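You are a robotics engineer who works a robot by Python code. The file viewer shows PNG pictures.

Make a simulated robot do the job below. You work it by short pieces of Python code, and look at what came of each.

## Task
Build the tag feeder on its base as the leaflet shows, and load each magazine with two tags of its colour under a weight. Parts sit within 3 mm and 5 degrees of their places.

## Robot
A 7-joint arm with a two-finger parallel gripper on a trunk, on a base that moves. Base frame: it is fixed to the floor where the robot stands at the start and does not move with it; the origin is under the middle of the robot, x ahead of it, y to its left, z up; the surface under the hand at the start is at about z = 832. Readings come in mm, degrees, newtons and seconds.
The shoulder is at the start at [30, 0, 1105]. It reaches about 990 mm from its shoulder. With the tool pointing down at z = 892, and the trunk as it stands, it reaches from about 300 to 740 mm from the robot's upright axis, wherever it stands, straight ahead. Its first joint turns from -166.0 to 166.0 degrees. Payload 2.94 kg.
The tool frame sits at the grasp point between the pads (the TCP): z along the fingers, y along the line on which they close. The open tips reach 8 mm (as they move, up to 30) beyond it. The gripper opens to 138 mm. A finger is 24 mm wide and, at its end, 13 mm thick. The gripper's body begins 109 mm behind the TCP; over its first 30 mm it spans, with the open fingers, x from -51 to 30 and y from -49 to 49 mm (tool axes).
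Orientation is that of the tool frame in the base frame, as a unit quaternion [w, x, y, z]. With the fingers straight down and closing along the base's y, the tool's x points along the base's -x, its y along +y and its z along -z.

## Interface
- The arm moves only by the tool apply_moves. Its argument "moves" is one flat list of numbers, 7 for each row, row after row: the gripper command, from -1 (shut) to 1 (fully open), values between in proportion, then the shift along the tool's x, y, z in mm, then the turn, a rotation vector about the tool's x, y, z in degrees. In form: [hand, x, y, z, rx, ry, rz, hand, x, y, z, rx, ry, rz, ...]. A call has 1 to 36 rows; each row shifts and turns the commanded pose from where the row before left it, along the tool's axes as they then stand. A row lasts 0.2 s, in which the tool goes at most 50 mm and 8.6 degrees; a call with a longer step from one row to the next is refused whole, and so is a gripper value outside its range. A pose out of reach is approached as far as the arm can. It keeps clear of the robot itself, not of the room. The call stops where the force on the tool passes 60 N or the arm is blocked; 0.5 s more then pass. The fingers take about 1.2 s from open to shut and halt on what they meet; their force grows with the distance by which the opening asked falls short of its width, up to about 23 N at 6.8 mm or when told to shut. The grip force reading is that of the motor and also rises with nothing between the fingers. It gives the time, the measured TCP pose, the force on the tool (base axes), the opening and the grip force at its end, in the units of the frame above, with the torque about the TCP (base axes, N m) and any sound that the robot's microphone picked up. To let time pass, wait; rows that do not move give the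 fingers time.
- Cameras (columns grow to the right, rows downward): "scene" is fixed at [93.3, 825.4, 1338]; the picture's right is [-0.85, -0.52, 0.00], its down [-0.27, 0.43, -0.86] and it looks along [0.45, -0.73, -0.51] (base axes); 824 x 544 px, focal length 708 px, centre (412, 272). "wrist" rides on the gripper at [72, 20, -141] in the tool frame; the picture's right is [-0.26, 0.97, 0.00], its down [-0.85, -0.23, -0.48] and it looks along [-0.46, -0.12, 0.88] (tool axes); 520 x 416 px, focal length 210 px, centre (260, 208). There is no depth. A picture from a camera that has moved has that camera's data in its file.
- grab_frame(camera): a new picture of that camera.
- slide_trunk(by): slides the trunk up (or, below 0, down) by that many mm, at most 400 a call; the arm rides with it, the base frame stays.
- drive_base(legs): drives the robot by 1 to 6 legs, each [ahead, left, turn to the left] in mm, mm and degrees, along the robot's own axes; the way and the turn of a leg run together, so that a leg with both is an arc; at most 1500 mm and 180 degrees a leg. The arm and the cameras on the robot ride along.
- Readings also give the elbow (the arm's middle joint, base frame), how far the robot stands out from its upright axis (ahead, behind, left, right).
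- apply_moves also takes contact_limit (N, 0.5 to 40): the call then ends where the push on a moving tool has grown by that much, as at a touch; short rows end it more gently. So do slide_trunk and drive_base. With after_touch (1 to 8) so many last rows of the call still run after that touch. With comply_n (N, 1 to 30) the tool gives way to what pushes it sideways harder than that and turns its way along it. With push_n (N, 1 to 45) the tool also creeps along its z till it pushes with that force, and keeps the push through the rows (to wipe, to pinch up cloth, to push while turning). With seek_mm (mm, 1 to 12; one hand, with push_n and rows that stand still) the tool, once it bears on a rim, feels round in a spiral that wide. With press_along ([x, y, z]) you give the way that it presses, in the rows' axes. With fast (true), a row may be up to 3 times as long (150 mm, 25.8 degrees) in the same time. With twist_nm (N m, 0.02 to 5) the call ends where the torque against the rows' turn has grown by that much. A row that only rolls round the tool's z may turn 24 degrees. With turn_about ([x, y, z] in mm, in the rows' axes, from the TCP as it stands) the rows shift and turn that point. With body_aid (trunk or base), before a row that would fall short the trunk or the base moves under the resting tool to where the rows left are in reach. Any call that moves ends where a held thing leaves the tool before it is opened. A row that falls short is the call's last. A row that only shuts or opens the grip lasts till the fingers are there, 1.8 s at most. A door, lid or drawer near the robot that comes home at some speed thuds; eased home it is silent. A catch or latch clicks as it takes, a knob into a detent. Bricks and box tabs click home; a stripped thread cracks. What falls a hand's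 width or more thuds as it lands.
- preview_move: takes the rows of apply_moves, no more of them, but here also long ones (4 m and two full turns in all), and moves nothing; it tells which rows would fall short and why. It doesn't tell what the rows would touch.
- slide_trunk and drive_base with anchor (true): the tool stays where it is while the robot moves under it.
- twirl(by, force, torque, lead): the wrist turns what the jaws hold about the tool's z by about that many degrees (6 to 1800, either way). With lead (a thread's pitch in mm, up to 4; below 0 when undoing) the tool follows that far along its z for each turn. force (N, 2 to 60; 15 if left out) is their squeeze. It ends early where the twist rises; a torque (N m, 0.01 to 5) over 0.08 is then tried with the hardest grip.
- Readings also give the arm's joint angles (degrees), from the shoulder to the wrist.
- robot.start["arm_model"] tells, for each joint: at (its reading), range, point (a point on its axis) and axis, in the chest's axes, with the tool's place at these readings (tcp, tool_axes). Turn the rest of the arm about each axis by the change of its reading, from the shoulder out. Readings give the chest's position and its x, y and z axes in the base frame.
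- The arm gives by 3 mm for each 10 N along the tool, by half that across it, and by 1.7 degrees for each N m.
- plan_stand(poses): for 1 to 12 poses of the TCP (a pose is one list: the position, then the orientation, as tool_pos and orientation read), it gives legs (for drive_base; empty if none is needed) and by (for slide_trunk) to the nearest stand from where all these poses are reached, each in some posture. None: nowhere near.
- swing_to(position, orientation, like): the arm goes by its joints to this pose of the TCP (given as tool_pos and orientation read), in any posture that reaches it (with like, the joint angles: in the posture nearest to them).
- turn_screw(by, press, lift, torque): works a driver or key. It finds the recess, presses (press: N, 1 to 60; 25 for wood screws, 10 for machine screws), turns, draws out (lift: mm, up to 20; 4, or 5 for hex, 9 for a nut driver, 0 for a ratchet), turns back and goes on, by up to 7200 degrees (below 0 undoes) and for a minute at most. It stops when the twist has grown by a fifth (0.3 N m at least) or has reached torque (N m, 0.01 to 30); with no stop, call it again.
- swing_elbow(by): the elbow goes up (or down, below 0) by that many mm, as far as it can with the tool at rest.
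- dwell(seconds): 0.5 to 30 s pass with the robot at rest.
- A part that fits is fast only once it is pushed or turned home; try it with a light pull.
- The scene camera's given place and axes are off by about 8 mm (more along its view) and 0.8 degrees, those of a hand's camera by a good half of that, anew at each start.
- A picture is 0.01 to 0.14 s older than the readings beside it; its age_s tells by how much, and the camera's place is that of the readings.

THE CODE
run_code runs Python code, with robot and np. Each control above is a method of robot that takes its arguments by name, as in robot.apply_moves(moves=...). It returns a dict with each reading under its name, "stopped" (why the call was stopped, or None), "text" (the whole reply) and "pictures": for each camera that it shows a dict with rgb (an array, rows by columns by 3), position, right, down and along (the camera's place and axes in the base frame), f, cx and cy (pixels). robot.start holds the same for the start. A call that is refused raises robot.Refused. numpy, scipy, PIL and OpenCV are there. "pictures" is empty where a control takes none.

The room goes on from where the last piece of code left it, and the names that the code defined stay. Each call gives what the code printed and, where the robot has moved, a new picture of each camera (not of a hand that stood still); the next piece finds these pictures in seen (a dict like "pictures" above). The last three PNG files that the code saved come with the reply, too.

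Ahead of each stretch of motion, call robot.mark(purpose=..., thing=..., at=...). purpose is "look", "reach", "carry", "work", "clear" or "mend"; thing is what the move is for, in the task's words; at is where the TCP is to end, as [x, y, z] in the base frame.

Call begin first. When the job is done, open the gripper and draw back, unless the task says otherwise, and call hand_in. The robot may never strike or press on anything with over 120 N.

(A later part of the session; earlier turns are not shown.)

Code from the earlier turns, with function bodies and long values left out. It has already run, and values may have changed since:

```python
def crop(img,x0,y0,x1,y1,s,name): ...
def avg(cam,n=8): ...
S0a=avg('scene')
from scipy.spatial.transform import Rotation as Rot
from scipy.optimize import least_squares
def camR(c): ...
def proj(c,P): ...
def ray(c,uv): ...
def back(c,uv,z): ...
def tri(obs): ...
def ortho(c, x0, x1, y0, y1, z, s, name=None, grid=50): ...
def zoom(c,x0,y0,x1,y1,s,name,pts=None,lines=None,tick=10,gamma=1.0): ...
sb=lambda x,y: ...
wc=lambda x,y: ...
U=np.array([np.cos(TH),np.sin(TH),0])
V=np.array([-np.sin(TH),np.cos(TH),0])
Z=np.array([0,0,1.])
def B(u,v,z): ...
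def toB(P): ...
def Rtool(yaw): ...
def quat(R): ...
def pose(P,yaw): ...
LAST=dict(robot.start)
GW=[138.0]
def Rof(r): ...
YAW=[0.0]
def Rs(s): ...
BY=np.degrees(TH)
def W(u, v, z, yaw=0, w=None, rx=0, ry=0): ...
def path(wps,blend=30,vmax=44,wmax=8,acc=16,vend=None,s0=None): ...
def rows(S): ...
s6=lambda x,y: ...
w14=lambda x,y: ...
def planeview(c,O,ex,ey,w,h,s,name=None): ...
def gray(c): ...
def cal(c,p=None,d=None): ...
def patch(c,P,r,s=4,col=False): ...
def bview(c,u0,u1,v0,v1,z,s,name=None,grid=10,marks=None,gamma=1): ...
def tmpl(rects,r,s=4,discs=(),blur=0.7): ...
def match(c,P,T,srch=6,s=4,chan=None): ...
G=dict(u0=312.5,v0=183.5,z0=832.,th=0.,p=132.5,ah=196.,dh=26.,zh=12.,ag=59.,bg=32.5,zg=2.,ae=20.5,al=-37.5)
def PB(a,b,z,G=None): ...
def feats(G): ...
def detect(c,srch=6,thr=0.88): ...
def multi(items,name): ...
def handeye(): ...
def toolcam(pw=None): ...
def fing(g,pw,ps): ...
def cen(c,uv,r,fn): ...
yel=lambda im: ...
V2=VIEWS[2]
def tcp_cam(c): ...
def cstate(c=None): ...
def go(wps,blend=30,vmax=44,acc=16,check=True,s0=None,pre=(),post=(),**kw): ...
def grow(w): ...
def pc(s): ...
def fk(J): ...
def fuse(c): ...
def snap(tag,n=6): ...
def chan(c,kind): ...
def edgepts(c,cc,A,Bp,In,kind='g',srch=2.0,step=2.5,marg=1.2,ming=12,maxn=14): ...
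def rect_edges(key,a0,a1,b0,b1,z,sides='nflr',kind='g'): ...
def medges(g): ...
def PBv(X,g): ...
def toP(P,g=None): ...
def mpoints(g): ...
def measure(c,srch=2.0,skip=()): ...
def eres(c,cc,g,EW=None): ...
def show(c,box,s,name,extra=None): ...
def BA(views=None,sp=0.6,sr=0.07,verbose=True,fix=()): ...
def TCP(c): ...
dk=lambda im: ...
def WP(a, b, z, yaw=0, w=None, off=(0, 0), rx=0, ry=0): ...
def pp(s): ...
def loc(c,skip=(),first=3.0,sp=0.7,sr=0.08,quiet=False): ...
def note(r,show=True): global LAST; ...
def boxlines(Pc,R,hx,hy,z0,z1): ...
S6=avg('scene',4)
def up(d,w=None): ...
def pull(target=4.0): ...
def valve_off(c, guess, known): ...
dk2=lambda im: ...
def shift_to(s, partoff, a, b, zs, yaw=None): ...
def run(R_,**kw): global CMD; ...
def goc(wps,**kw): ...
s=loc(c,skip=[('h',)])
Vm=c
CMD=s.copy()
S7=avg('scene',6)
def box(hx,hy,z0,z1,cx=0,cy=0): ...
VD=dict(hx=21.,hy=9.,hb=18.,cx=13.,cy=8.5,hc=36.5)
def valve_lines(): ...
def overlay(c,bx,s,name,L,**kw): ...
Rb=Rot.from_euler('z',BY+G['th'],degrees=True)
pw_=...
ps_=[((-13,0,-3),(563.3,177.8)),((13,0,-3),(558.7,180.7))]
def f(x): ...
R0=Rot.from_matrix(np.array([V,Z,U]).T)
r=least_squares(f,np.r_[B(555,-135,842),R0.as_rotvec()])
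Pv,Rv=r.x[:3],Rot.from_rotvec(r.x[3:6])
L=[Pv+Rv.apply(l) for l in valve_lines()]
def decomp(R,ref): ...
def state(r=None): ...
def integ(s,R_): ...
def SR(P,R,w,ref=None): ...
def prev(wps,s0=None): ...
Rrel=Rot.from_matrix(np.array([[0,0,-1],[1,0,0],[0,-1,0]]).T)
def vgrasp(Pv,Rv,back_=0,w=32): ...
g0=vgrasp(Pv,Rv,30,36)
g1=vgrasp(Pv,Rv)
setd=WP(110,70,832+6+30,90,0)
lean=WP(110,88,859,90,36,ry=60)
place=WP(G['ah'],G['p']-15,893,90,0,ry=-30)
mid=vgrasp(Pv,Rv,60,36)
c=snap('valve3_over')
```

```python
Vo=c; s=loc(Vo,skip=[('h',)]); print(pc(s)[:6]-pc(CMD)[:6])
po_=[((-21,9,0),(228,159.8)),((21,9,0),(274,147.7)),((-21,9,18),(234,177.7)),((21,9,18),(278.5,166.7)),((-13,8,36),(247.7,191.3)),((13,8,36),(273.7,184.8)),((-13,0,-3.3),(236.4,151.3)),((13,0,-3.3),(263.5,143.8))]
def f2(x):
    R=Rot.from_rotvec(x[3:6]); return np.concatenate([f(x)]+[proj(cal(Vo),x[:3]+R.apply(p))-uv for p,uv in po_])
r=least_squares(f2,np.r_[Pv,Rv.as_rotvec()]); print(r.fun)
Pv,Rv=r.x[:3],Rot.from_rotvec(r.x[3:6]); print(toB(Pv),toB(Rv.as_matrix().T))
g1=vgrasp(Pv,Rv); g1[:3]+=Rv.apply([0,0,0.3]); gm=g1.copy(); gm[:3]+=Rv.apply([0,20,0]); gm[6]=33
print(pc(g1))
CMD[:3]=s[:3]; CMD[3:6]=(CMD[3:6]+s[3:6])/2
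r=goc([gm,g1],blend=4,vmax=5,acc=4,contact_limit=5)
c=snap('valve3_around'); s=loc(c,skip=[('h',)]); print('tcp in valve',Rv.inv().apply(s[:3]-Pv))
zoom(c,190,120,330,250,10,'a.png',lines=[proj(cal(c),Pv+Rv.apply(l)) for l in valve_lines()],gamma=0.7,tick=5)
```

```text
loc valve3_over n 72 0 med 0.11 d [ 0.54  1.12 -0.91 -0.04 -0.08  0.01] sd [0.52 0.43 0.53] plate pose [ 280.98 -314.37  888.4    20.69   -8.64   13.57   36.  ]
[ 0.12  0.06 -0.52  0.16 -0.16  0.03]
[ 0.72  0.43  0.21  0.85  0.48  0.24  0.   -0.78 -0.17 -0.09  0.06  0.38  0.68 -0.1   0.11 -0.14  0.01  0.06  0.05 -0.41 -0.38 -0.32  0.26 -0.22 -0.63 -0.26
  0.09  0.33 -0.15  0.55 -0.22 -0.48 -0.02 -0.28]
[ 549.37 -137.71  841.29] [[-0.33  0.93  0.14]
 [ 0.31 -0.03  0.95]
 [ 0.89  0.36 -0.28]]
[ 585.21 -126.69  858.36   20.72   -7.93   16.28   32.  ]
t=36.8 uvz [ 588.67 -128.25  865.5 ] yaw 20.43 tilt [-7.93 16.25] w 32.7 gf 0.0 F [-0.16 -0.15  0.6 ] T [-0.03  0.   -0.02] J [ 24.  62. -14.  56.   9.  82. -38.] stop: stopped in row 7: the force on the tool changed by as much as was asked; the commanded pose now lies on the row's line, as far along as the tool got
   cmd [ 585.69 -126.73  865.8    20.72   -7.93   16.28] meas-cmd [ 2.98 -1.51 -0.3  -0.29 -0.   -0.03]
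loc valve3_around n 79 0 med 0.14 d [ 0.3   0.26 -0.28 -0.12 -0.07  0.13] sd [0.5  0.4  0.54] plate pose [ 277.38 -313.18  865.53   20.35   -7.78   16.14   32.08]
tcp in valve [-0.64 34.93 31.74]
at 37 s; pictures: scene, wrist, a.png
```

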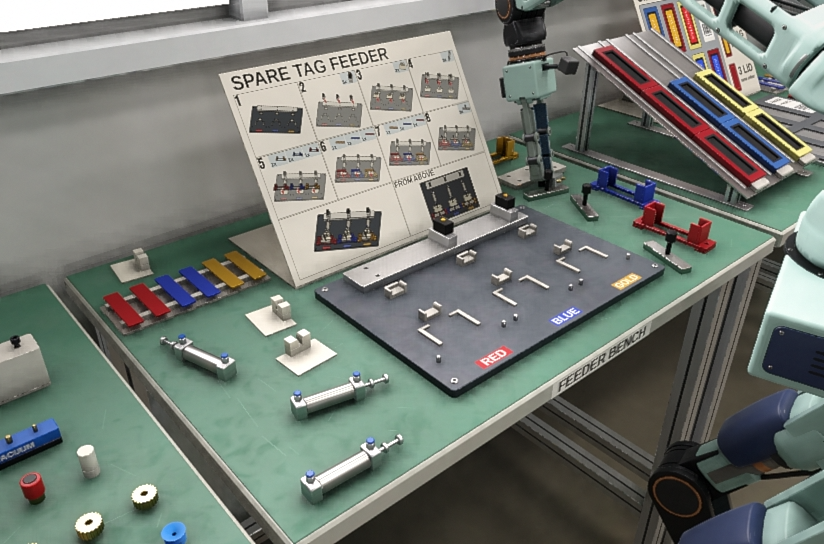

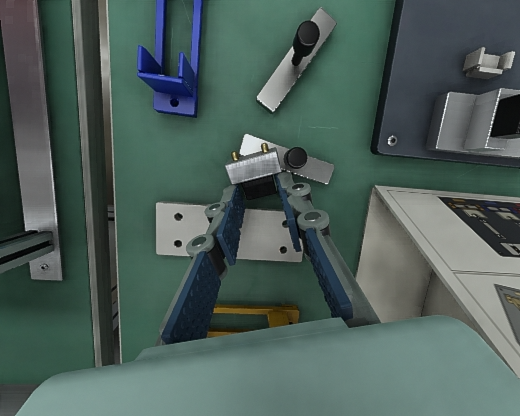

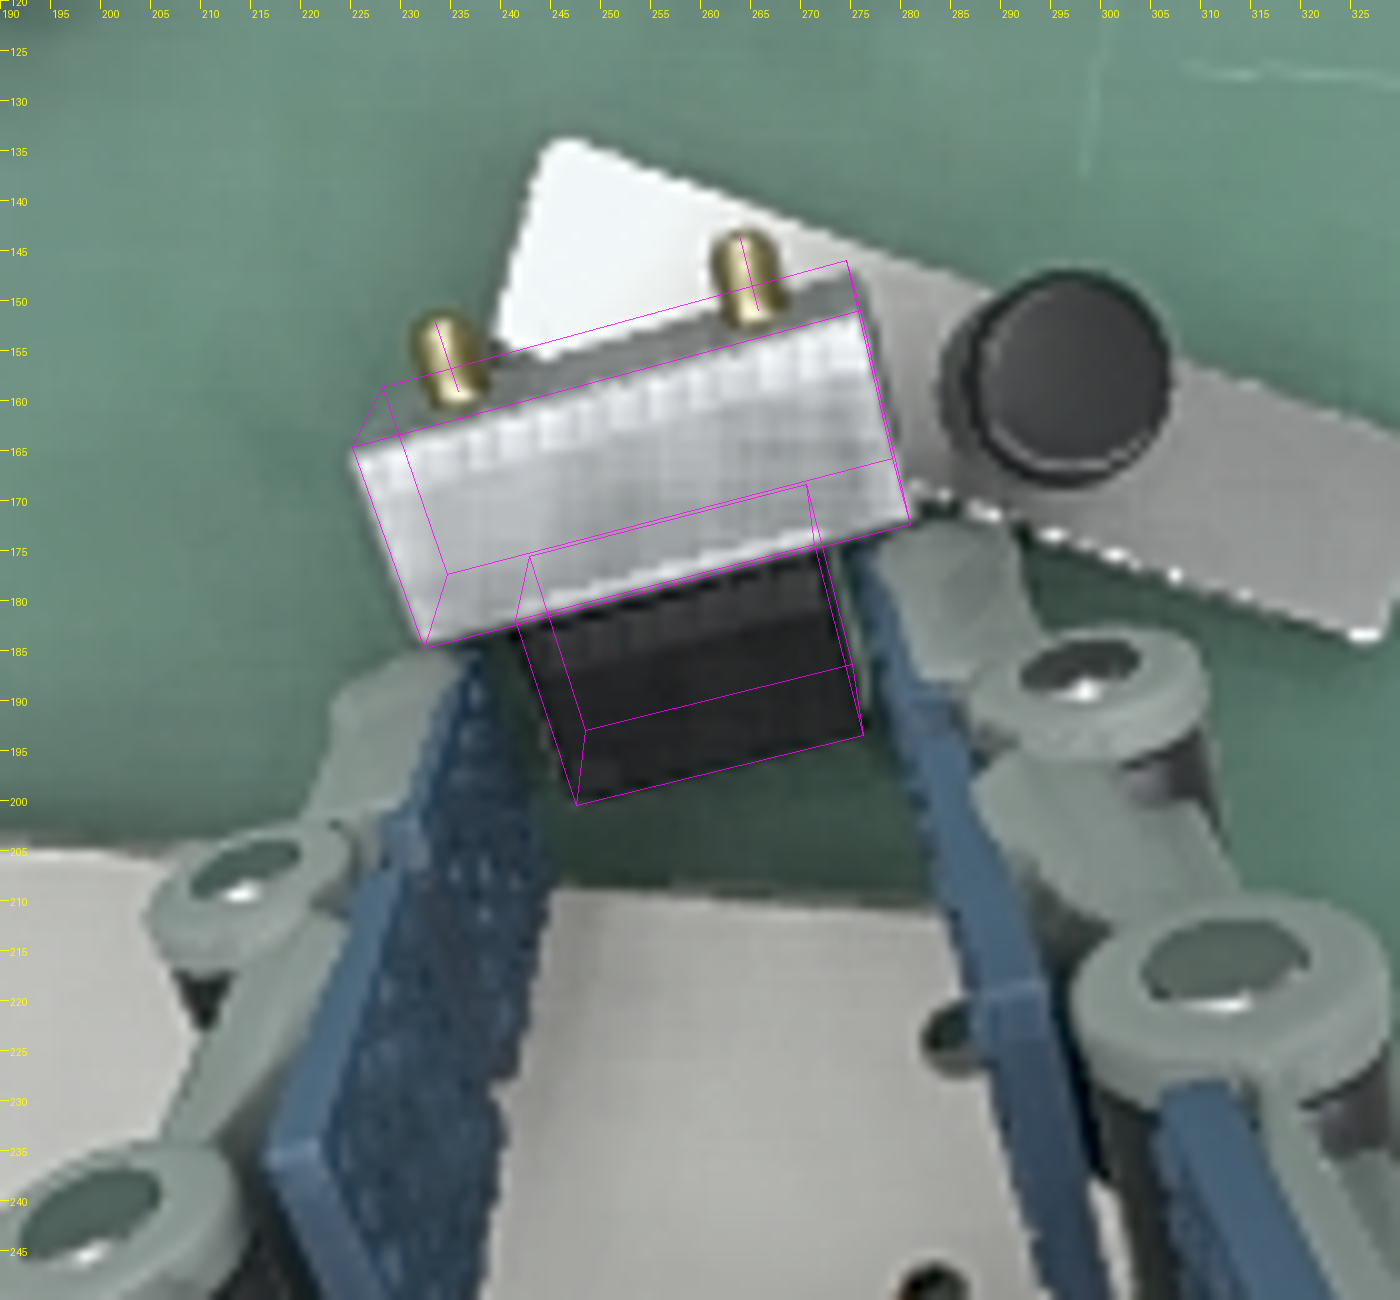

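```python
h=B(0.927,0.375,0); xl=B(-0.375,0.927,0)
CMD[:3]=s[:3]
w1=CMD.copy(); w1[:3]+=-4.5*h+1.5*xl+0.7*Z; w2=w1.copy(); w2[:3]+=Rs(w1).apply([0,0,7]); w1[6]=w2[6]=32
r=goc([w1,w2],blend=0.7,vmax=2.5,acc=2,contact_limit=5)
c=snap('valve3_around2'); s=loc(c,skip=[('h',)]); print('tcp in valve',Rv.inv().apply(s[:3]-Pv))
zoom(c,190,120,330,250,10,'a.png',lines=[proj(cal(c),Pv+Rv.apply(l)) for l in valve_lines()],gamma=0.7,tick=5)
```

```text
t=38.3 uvz [ 580.19 -126.59  858.9 ] yaw 20.43 tilt [-7.93 16.25] w 32.7 gf 0.0 F [0.48 0.46 0.1 ] T [-0.01 -0.03 -0.02] J [ 23.  60. -14.  59.   9.  80. -38.] stop: None
   cmd [ 581.77 -128.04  859.58   20.72   -7.93   16.28] meas-cmd [-1.58  1.45 -0.68 -0.29 -0.   -0.03]
loc valve3_around2 n 71 0 med 0.13 d [ 1.07  0.16 -0.36 -0.02 -0.04  0.11] sd [0.55 0.34 0.4 ] plate pose [ 269.85 -311.56  859.09   20.37   -7.9    16.17   32.  ]
tcp in valve [ 2.48 26.43 27.4 ]
at 38 s; pictures: scene, wrist, a.png
```

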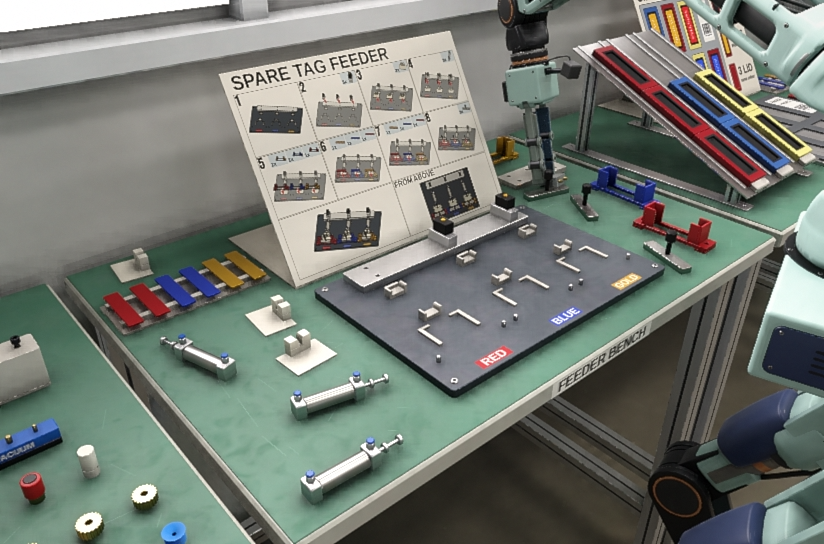

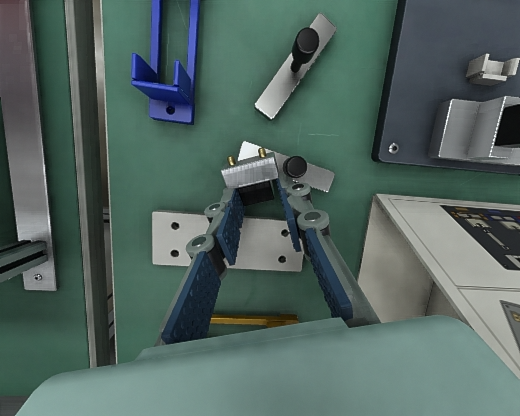

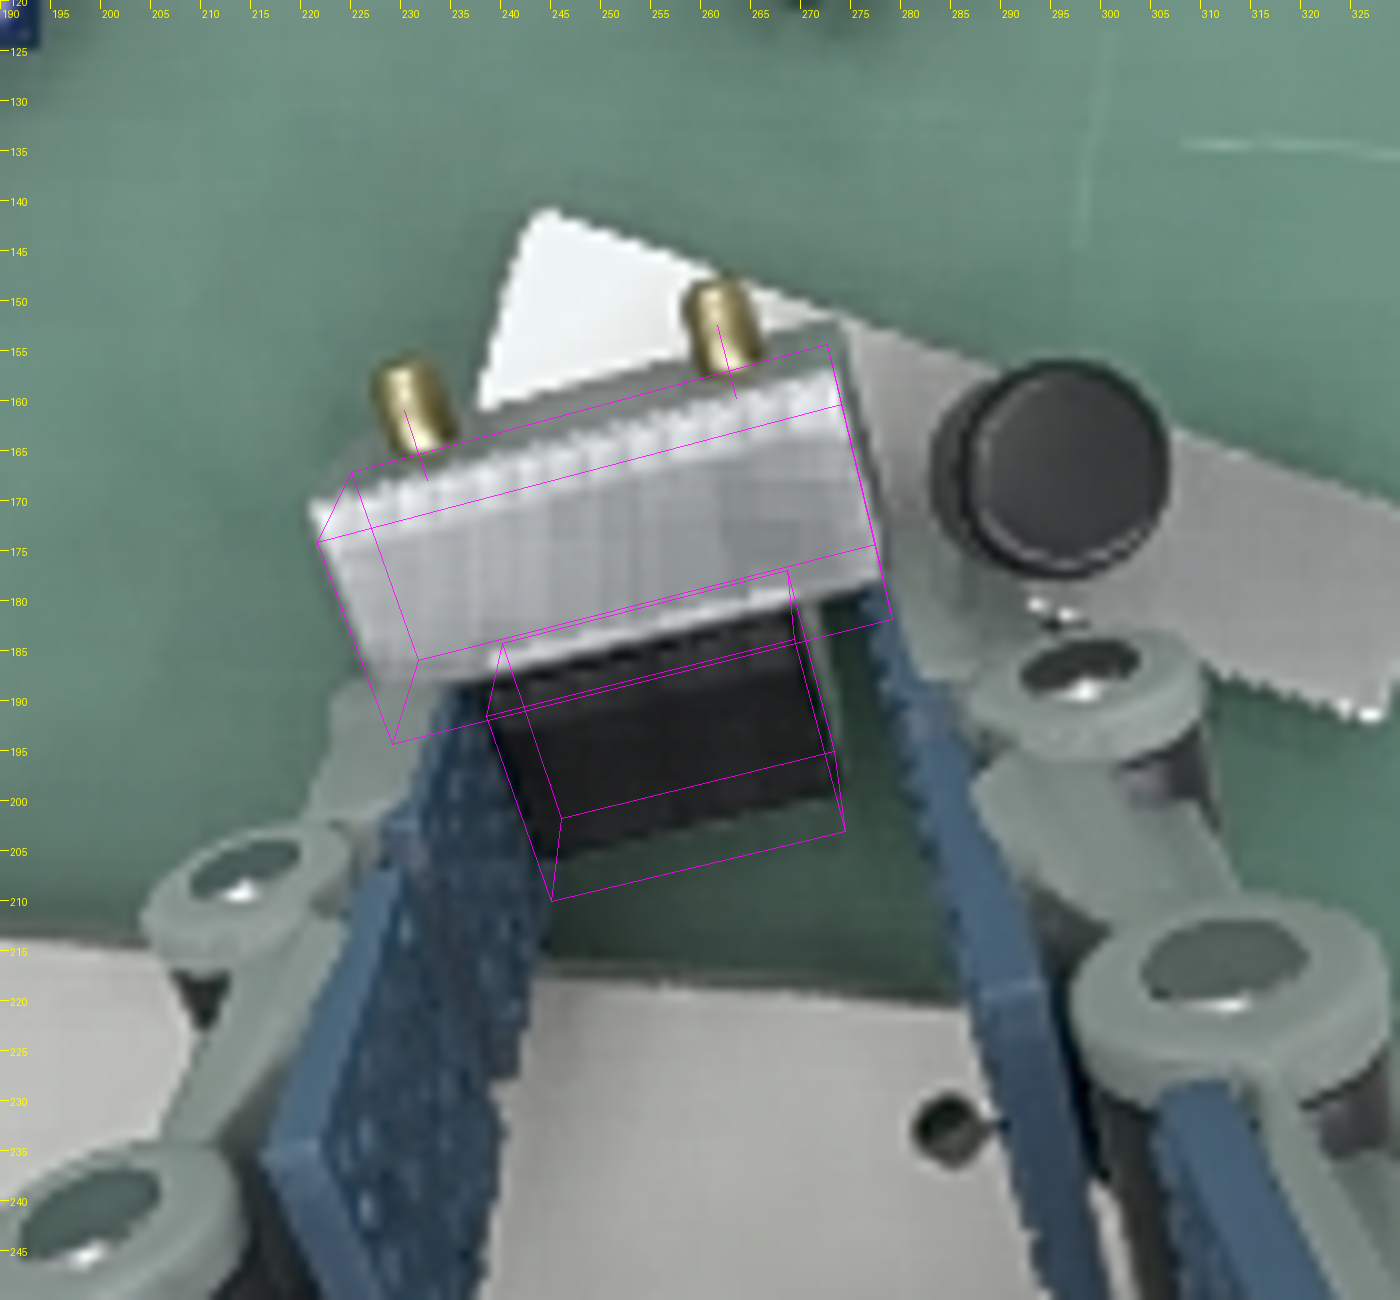

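```python
CMD[:3]=(CMD[:3]+s[:3])/2
r=run([[26/69-1,0,-1.2,0,0,0,0],grow(0)])
if 23<r['width']<28:
    w1=CMD.copy(); w1[:3]+=Rs(CMD).apply([0,-2,-55]); 
    robot.mark(purpose='mend',thing='valve',at=[float(x) for x in WP(110,70,868,90)[:3]])
    goc([w1,W(480,-20,940,45,0),WP(110,70,925,90,0),WP(110,70,876,90,0)],blend=[14,60,25],vmax=36,acc=8)
    c=snap('valve3_lay'); s=loc(c,skip=[('h',-1),('h',0)])
    zoom(c,190,120,330,250,10,'a.png',gamma=0.7,tick=5); show(c,(0,0,520,330),3,'b.png')
```

```text
t=38.9 uvz [ 581.24 -127.94  859.4 ] yaw 20.43 tilt [-7.93 16.36] w 28.3 gf 23.1 F [0.21 1.01 1.7 ] T [ 0.    0.02 -0.03] J [ 24.  61. -14.  58.   9.  80. -39.] stop: None
   cmd [ 581.86 -128.31  859.17   20.72   -7.93   16.28] meas-cmd [-0.62  0.37  0.23 -0.29 -0.01  0.08]
at 39 s; pictures: scene, wrist
```

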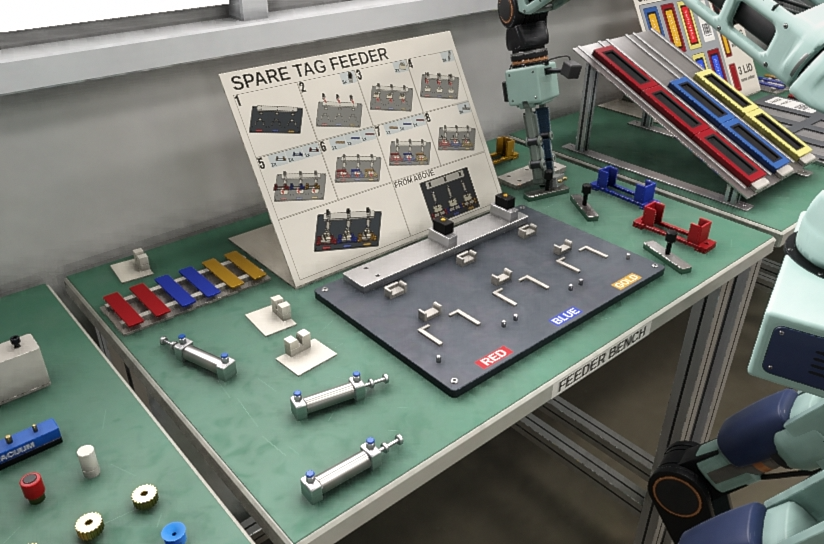

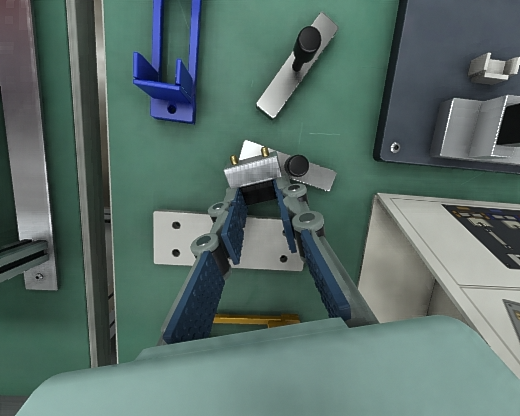

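```python
c=snap('valve3_g2'); zoom(c,200,130,330,250,11,'a.png',gamma=0.55,tick=5)
S8=avg('scene',4); zoom(S8,515,135,580,205,16,'b.png',gamma=0.6,tick=5)
```

```text
at 39 s; pictures: a.png, b.png
```

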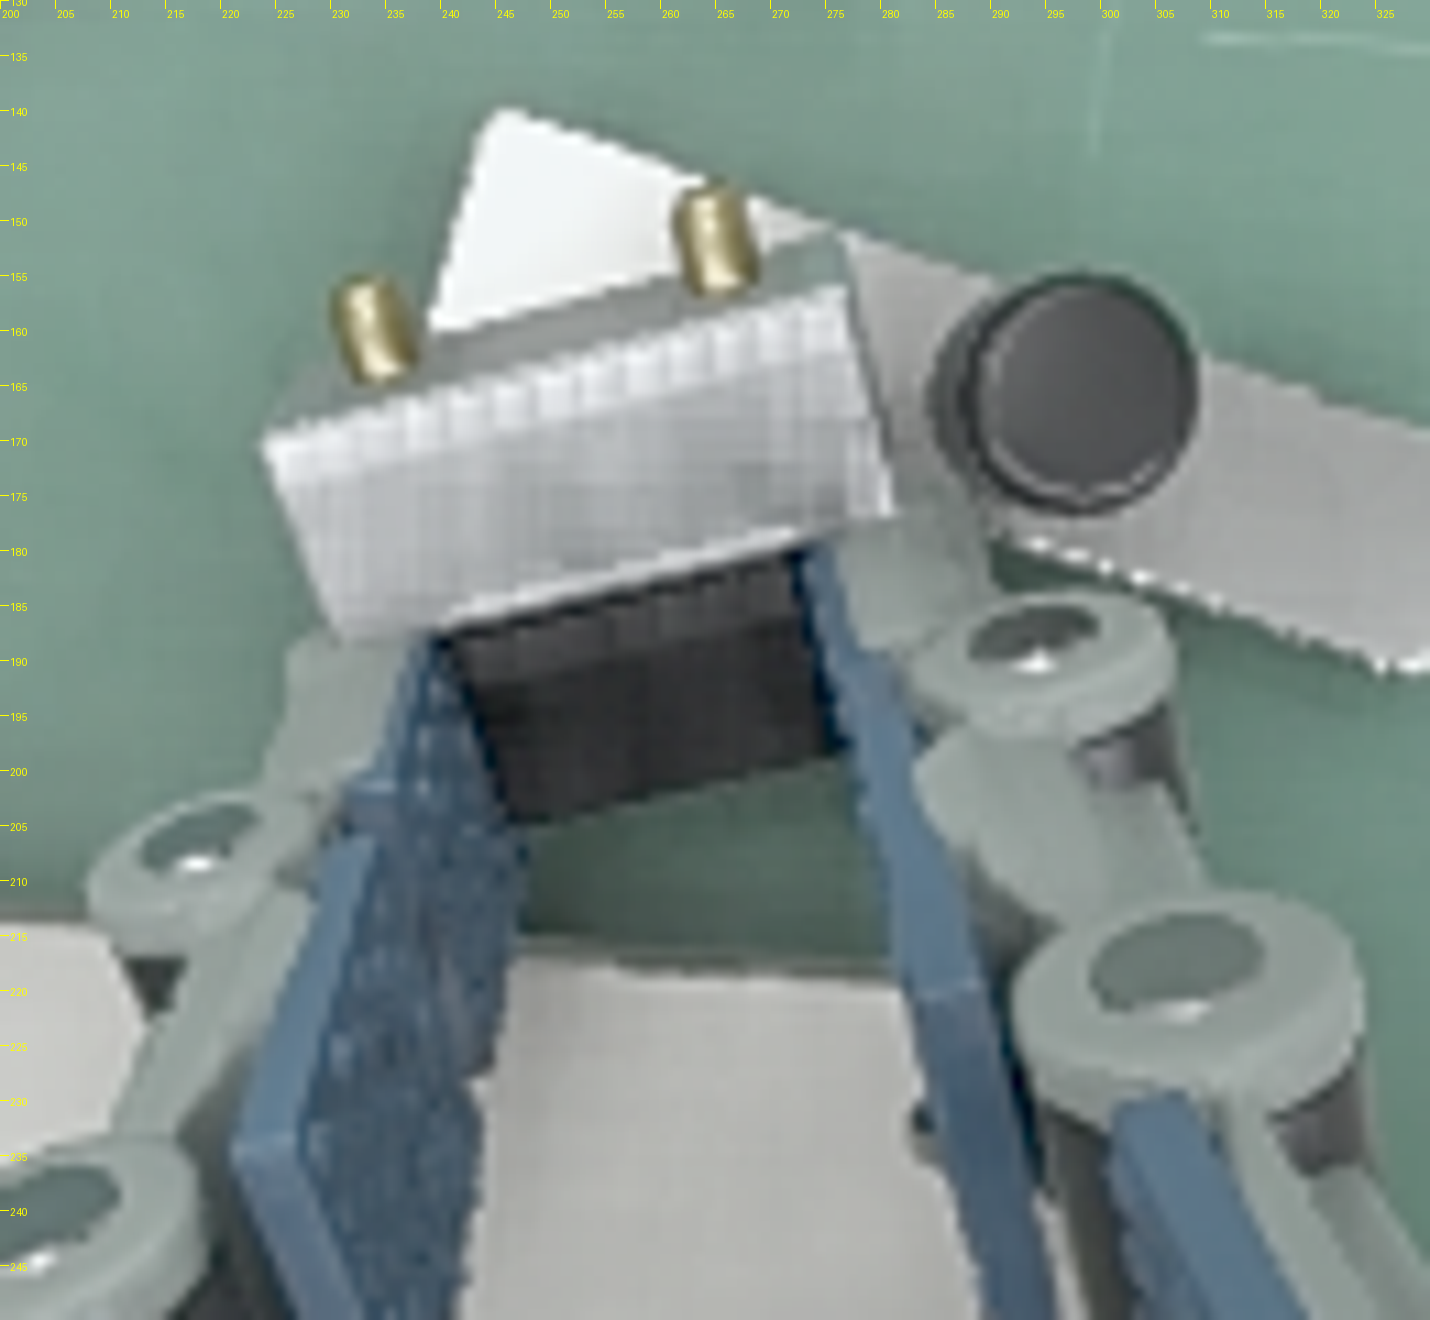

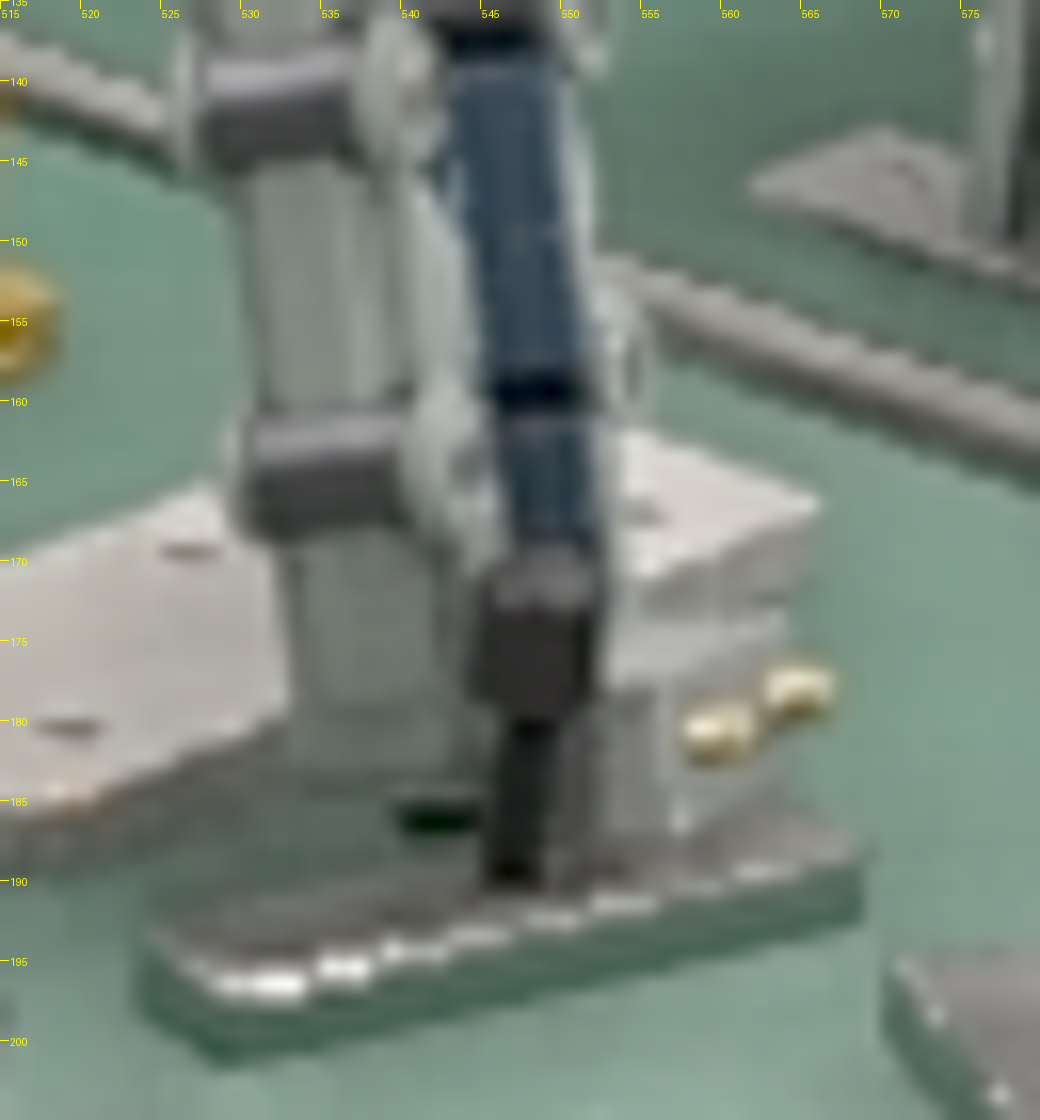

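```python
w1=CMD.copy(); w1[:3]+=Rs(CMD).apply([0,-2,-55]); 
robot.mark(purpose='mend',thing='valve',at=[float(x) for x in WP(110,70,868,90)[:3]])
goc([w1,W(480,-20,940,45,0),WP(110,70,925,90,0),WP(110,70,876,90,0)],blend=[14,60,25],vmax=34,acc=7)
c=snap('valve3_lay'); s=loc(c,skip=[('h',-1),('h',0)])
zoom(c,190,120,330,250,10,'a.png',gamma=0.7,tick=5); show(c,(0,0,520,330),3,'b.png')
```

```text
t=43.8 uvz [419.94 252.4  874.4 ] yaw 90.15 tilt [ 0.04 -0.25] w 28.3 gf 22.8 F [ 0.54 -0.04 -0.7 ] T [0.   0.02 0.02] J [ -9.  31.   7. 110.  -6.  39. -54.] stop: None
   cmd [420.15 254.74 876.    90.17  -0.     0.  ] meas-cmd [-0.21 -2.34 -1.6  -0.02  0.04 -0.25]
loc valve3_lay n 216 1 med 0.10 d [ 1.16 -0.24  0.33  0.08  0.1   0.02] sd [0.17 0.12 0.06] plate pose [111.04  68.36 875.19  89.93  -0.03  -0.3    0.  ]
at 44 s; pictures: scene, wrist, a.png, b.png
```

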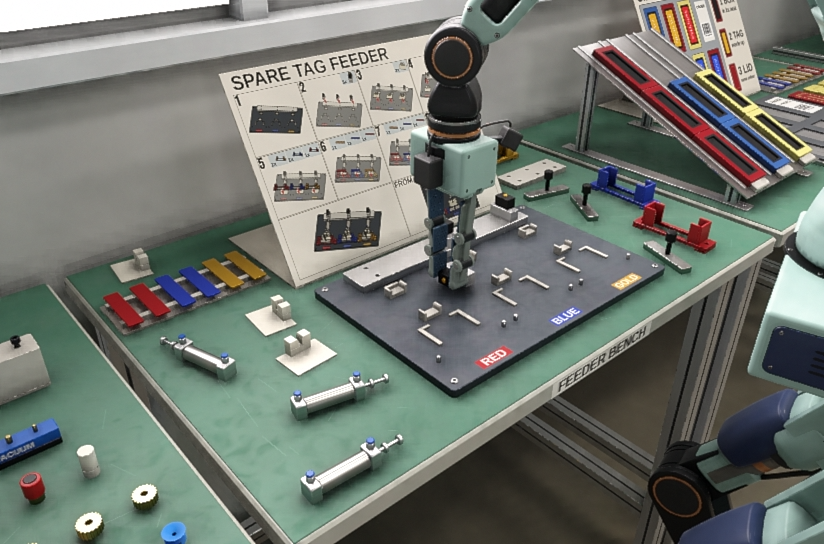

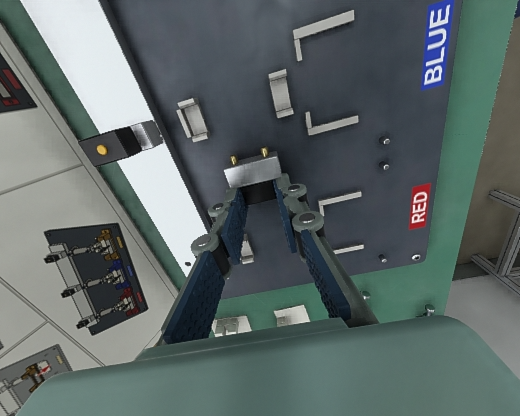

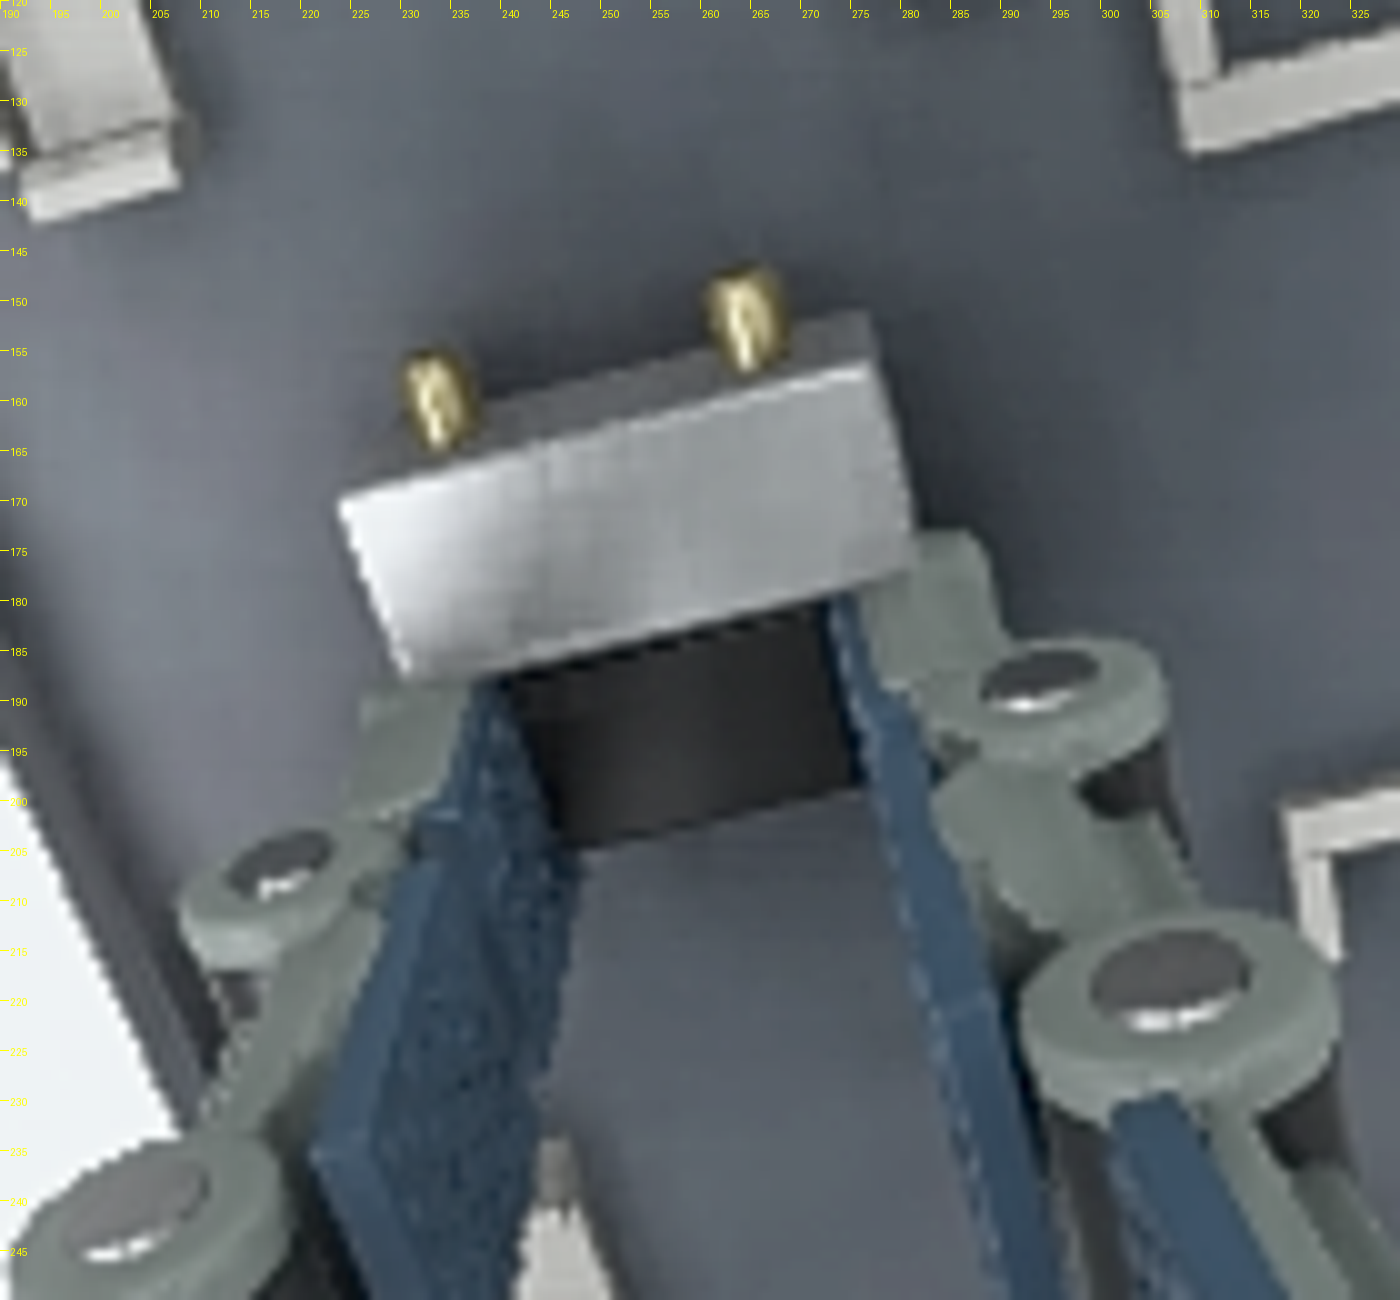

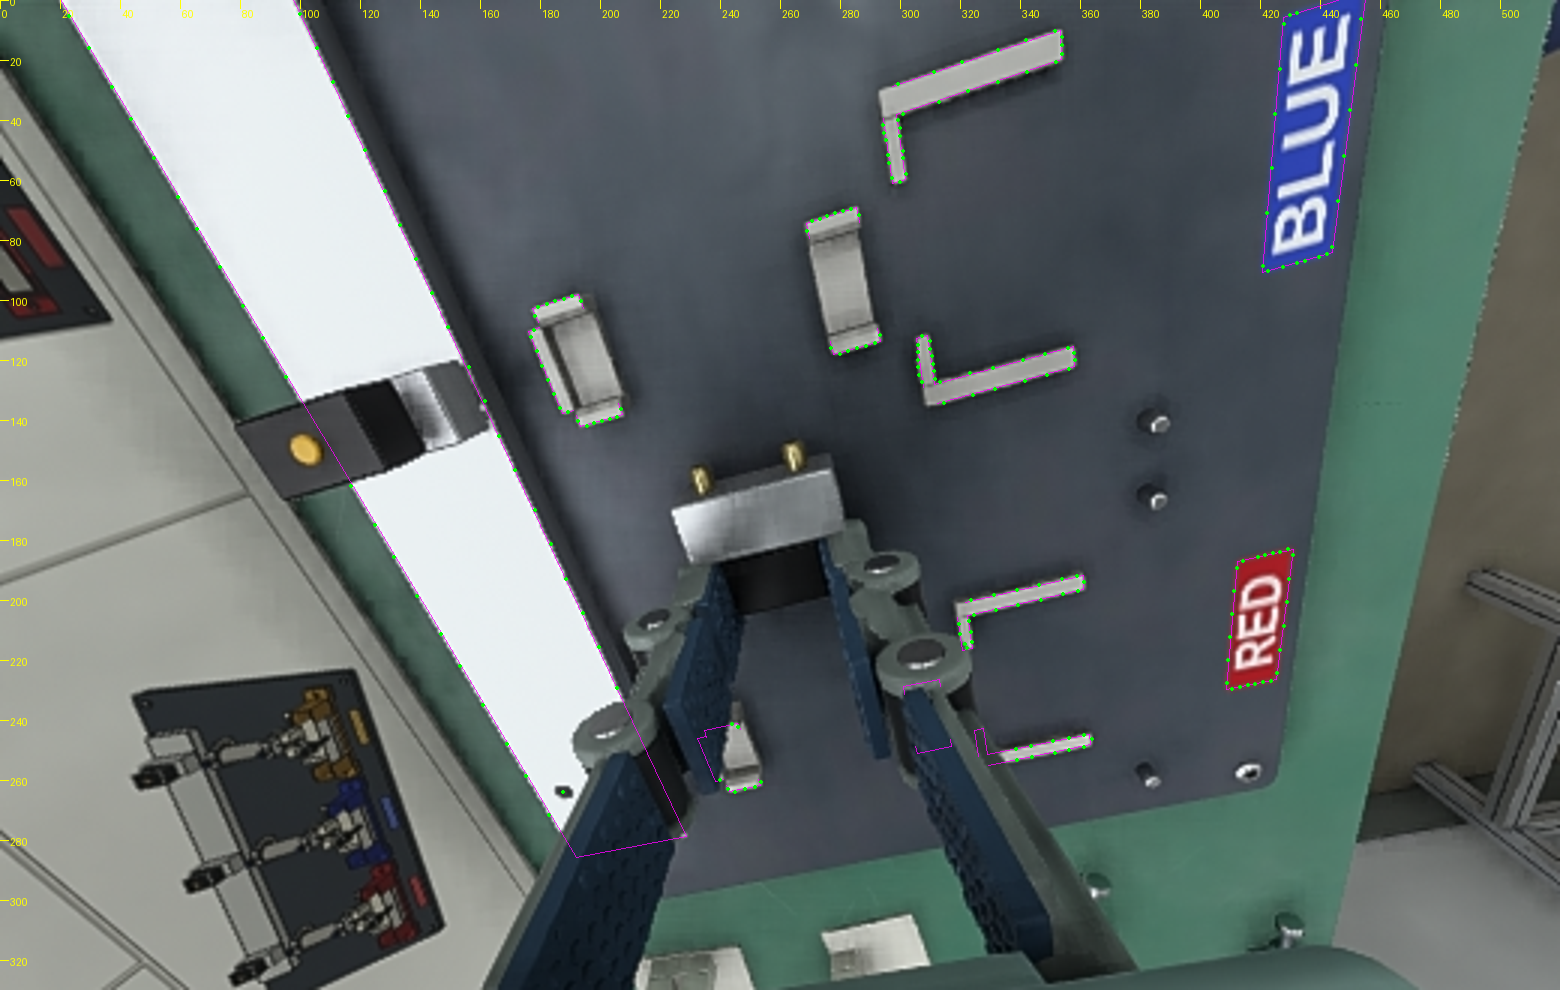

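```python
CMD[:3]+=0.5*(s[:3]-CMD[:3]); w1=CMD.copy(); w1[2]=864.5
r=goc([w1],vmax=4,acc=3,contact_limit=4)
r=run([grow(50)])
c=snap('valve3_laid'); s=loc(c,skip=[('h',-1),('h',0)]); Vl=c
zoom(c,190,120,330,250,10,'a.png',gamma=0.7,tick=5)
```

```text
t=45.2 uvz [420.81 254.97 868.3 ] yaw 90.15 tilt [-0.02 -0.16] w 27.8 gf 22.9 F [ 0.4   1.07 -1.2 ] T [-0.02  0.   -0.02] J [ -9.  32.   7. 110.  -6.  39. -53.] stop: stopped in row 5: the force on the tool changed by as much as was asked; the commanded pose now lies on the row's line, as far along as the tool got
   cmd [420.67 253.92 868.6   90.17  -0.     0.  ] meas-cmd [ 0.14  1.06 -0.3  -0.02 -0.02 -0.16]
t=46.0 uvz [420.25 253.75 868.  ] yaw 90.15 tilt [-0.02 -0.16] w 50.2 gf 0.0 F [-0.26 -0.18 -0.1 ] T [ 0.   -0.01  0.02] J [ -9.  32.   7. 110.  -6.  39. -53.] stop: None
    mean force [-0.26, -0.1, -0.41]
   cmd [420.67 253.92 868.6   90.17  -0.     0.  ] meas-cmd [-0.42 -0.17 -0.6  -0.02 -0.02 -0.16]
loc valve3_laid n 227 0 med 0.09 d [ 0.45 -0.93  0.3   0.1   0.06  0.01] sd [0.14 0.11 0.06] plate pose [111.47  68.03 869.59  89.91  -0.1   -0.29  50.  ]
at 46 s; pictures: scene, wrist, a.png
```

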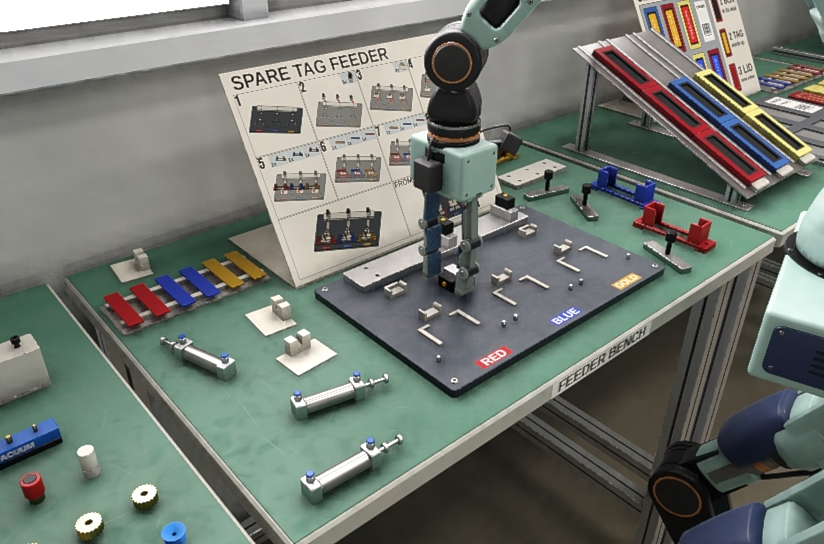

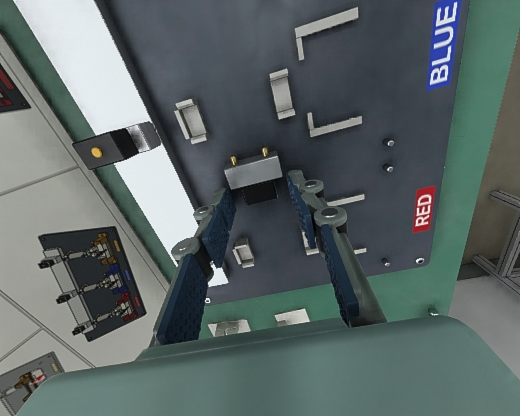

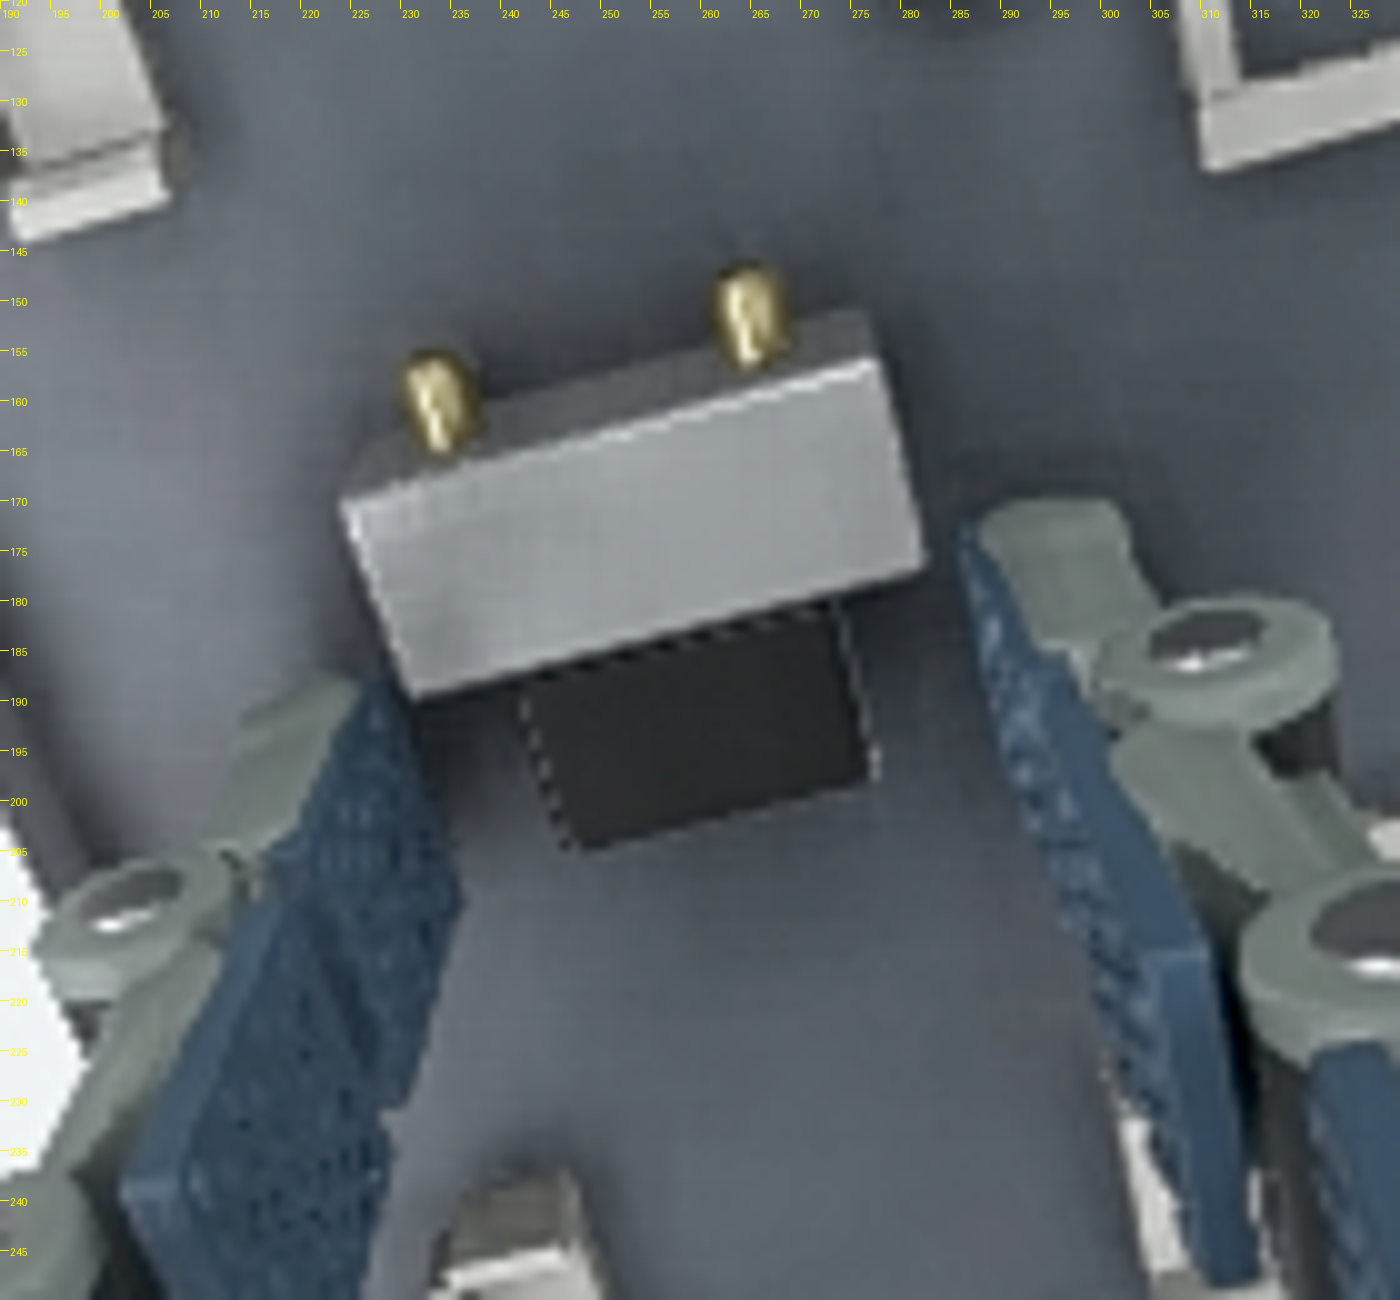

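```python
C4=toP(back(cal(Vl),np.array([(223.8,170.2),(277.7,155.7),(282.5,176.5),(231,190)]),G['z0']+18)); print(C4)
print(toP(back(cal(Vl),np.array([(247,205.5),(278,198.2)]),G['z0']+17)))
va=C4[:,0].mean(); vb=C4[:,1].mean()-9; vyaw=np.degrees(np.arctan2(-(C4[0,1]+C4[3,1]-C4[1,1]-C4[2,1]),(C4[0,0]+C4[3,0]-C4[1,0]-C4[2,0])))*-1; print(va,vb,vyaw)
def leanpose(th,Tz,Th,w):
    t=np.radians(th); R=Rtool(90+vyaw+BY+G['th'])*Rot.from_rotvec([0,th,0],degrees=True)
    T=PBv([va-Tz*np.sin(np.radians(vyaw)),vb+Tz,Th],G); return SR(T-R.apply([0,0,30]),R,w,90+BY)
wps=[leanpose(th,30-5.5*th/60,max(8,3+12*np.sin(np.radians(th)))+ (1.5 if th<60 else 0),50) for th in range(10,61,10)]
print(pp(wps[-1]))
CMD[:3]+=0.5*(s[:3]-CMD[:3])
robot.mark(purpose='mend',thing='valve',at=[float(x) for x in wps[-1][:3]])
r=goc(wps,blend=3,vmax=40,acc=12)
c=snap('valve3_lean'); s=loc(c,skip=[('h',-1),('h',0)])
T=toP(s[:3]+Rs(s).apply([0,0,30])); print('tip centre rel. valve',T-[va,vb,0])
Rvl=Rot.from_euler('z',BY+G['th']+vyaw,degrees=True)*Rot.from_matrix(np.array([[-1,0,0],[0,0,1],[0,1,0]]).T); Pvl=PBv([va,vb,9],G); VD.update(cx=14.)
zoom(c,190,120,330,250,10,'a.png',lines=[proj(cal(c),Pvl+Rvl.apply(l)) for l in valve_lines()],gamma=0.7,tick=5)
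S9=avg('scene',4); zoom(S9,400,240,500,310,14,'b.png',tick=5,gamma=0.7)
```

```text
[[132.9   38.65  18.  ]
 [ 89.52  38.49  18.  ]
 [ 89.47  55.72  18.  ]
 [132.88  56.16  18.  ]]
[[124.5   73.9   17.  ]
 [ 97.17  74.03  17.  ]]
111.19282440035477 38.2534775773901 0.3987049708536084
[110.84  88.73 860.26  90.4    0.    60.    50.  ]
t=48.7 uvz [420.65 273.67 860.8 ] yaw 90.19 tilt [ 0.04 60.17] w 50.2 gf 0.0 F [-0.1  -0.35  0.3 ] T [-0.02  0.    0.  ] J [-39.  70.  -8.  62. -27.  99. -32.] stop: None
   cmd [420.94 273.47 860.26  90.57   0.    60.  ] meas-cmd [-0.29  0.2   0.54 -0.38  0.04  0.17]
loc valve3_lean n 292 1 med 0.13 d [ 1.   -0.01  0.63  0.2   0.11  0.03] sd [0.14 0.08 0.09] plate pose [111.09  89.95 861.55  90.15  -0.15  59.97  50.  ]
tip centre rel. valve [-0.1  25.72 14.67]
at 49 s; pictures: scene, wrist, a.png, b.png
```

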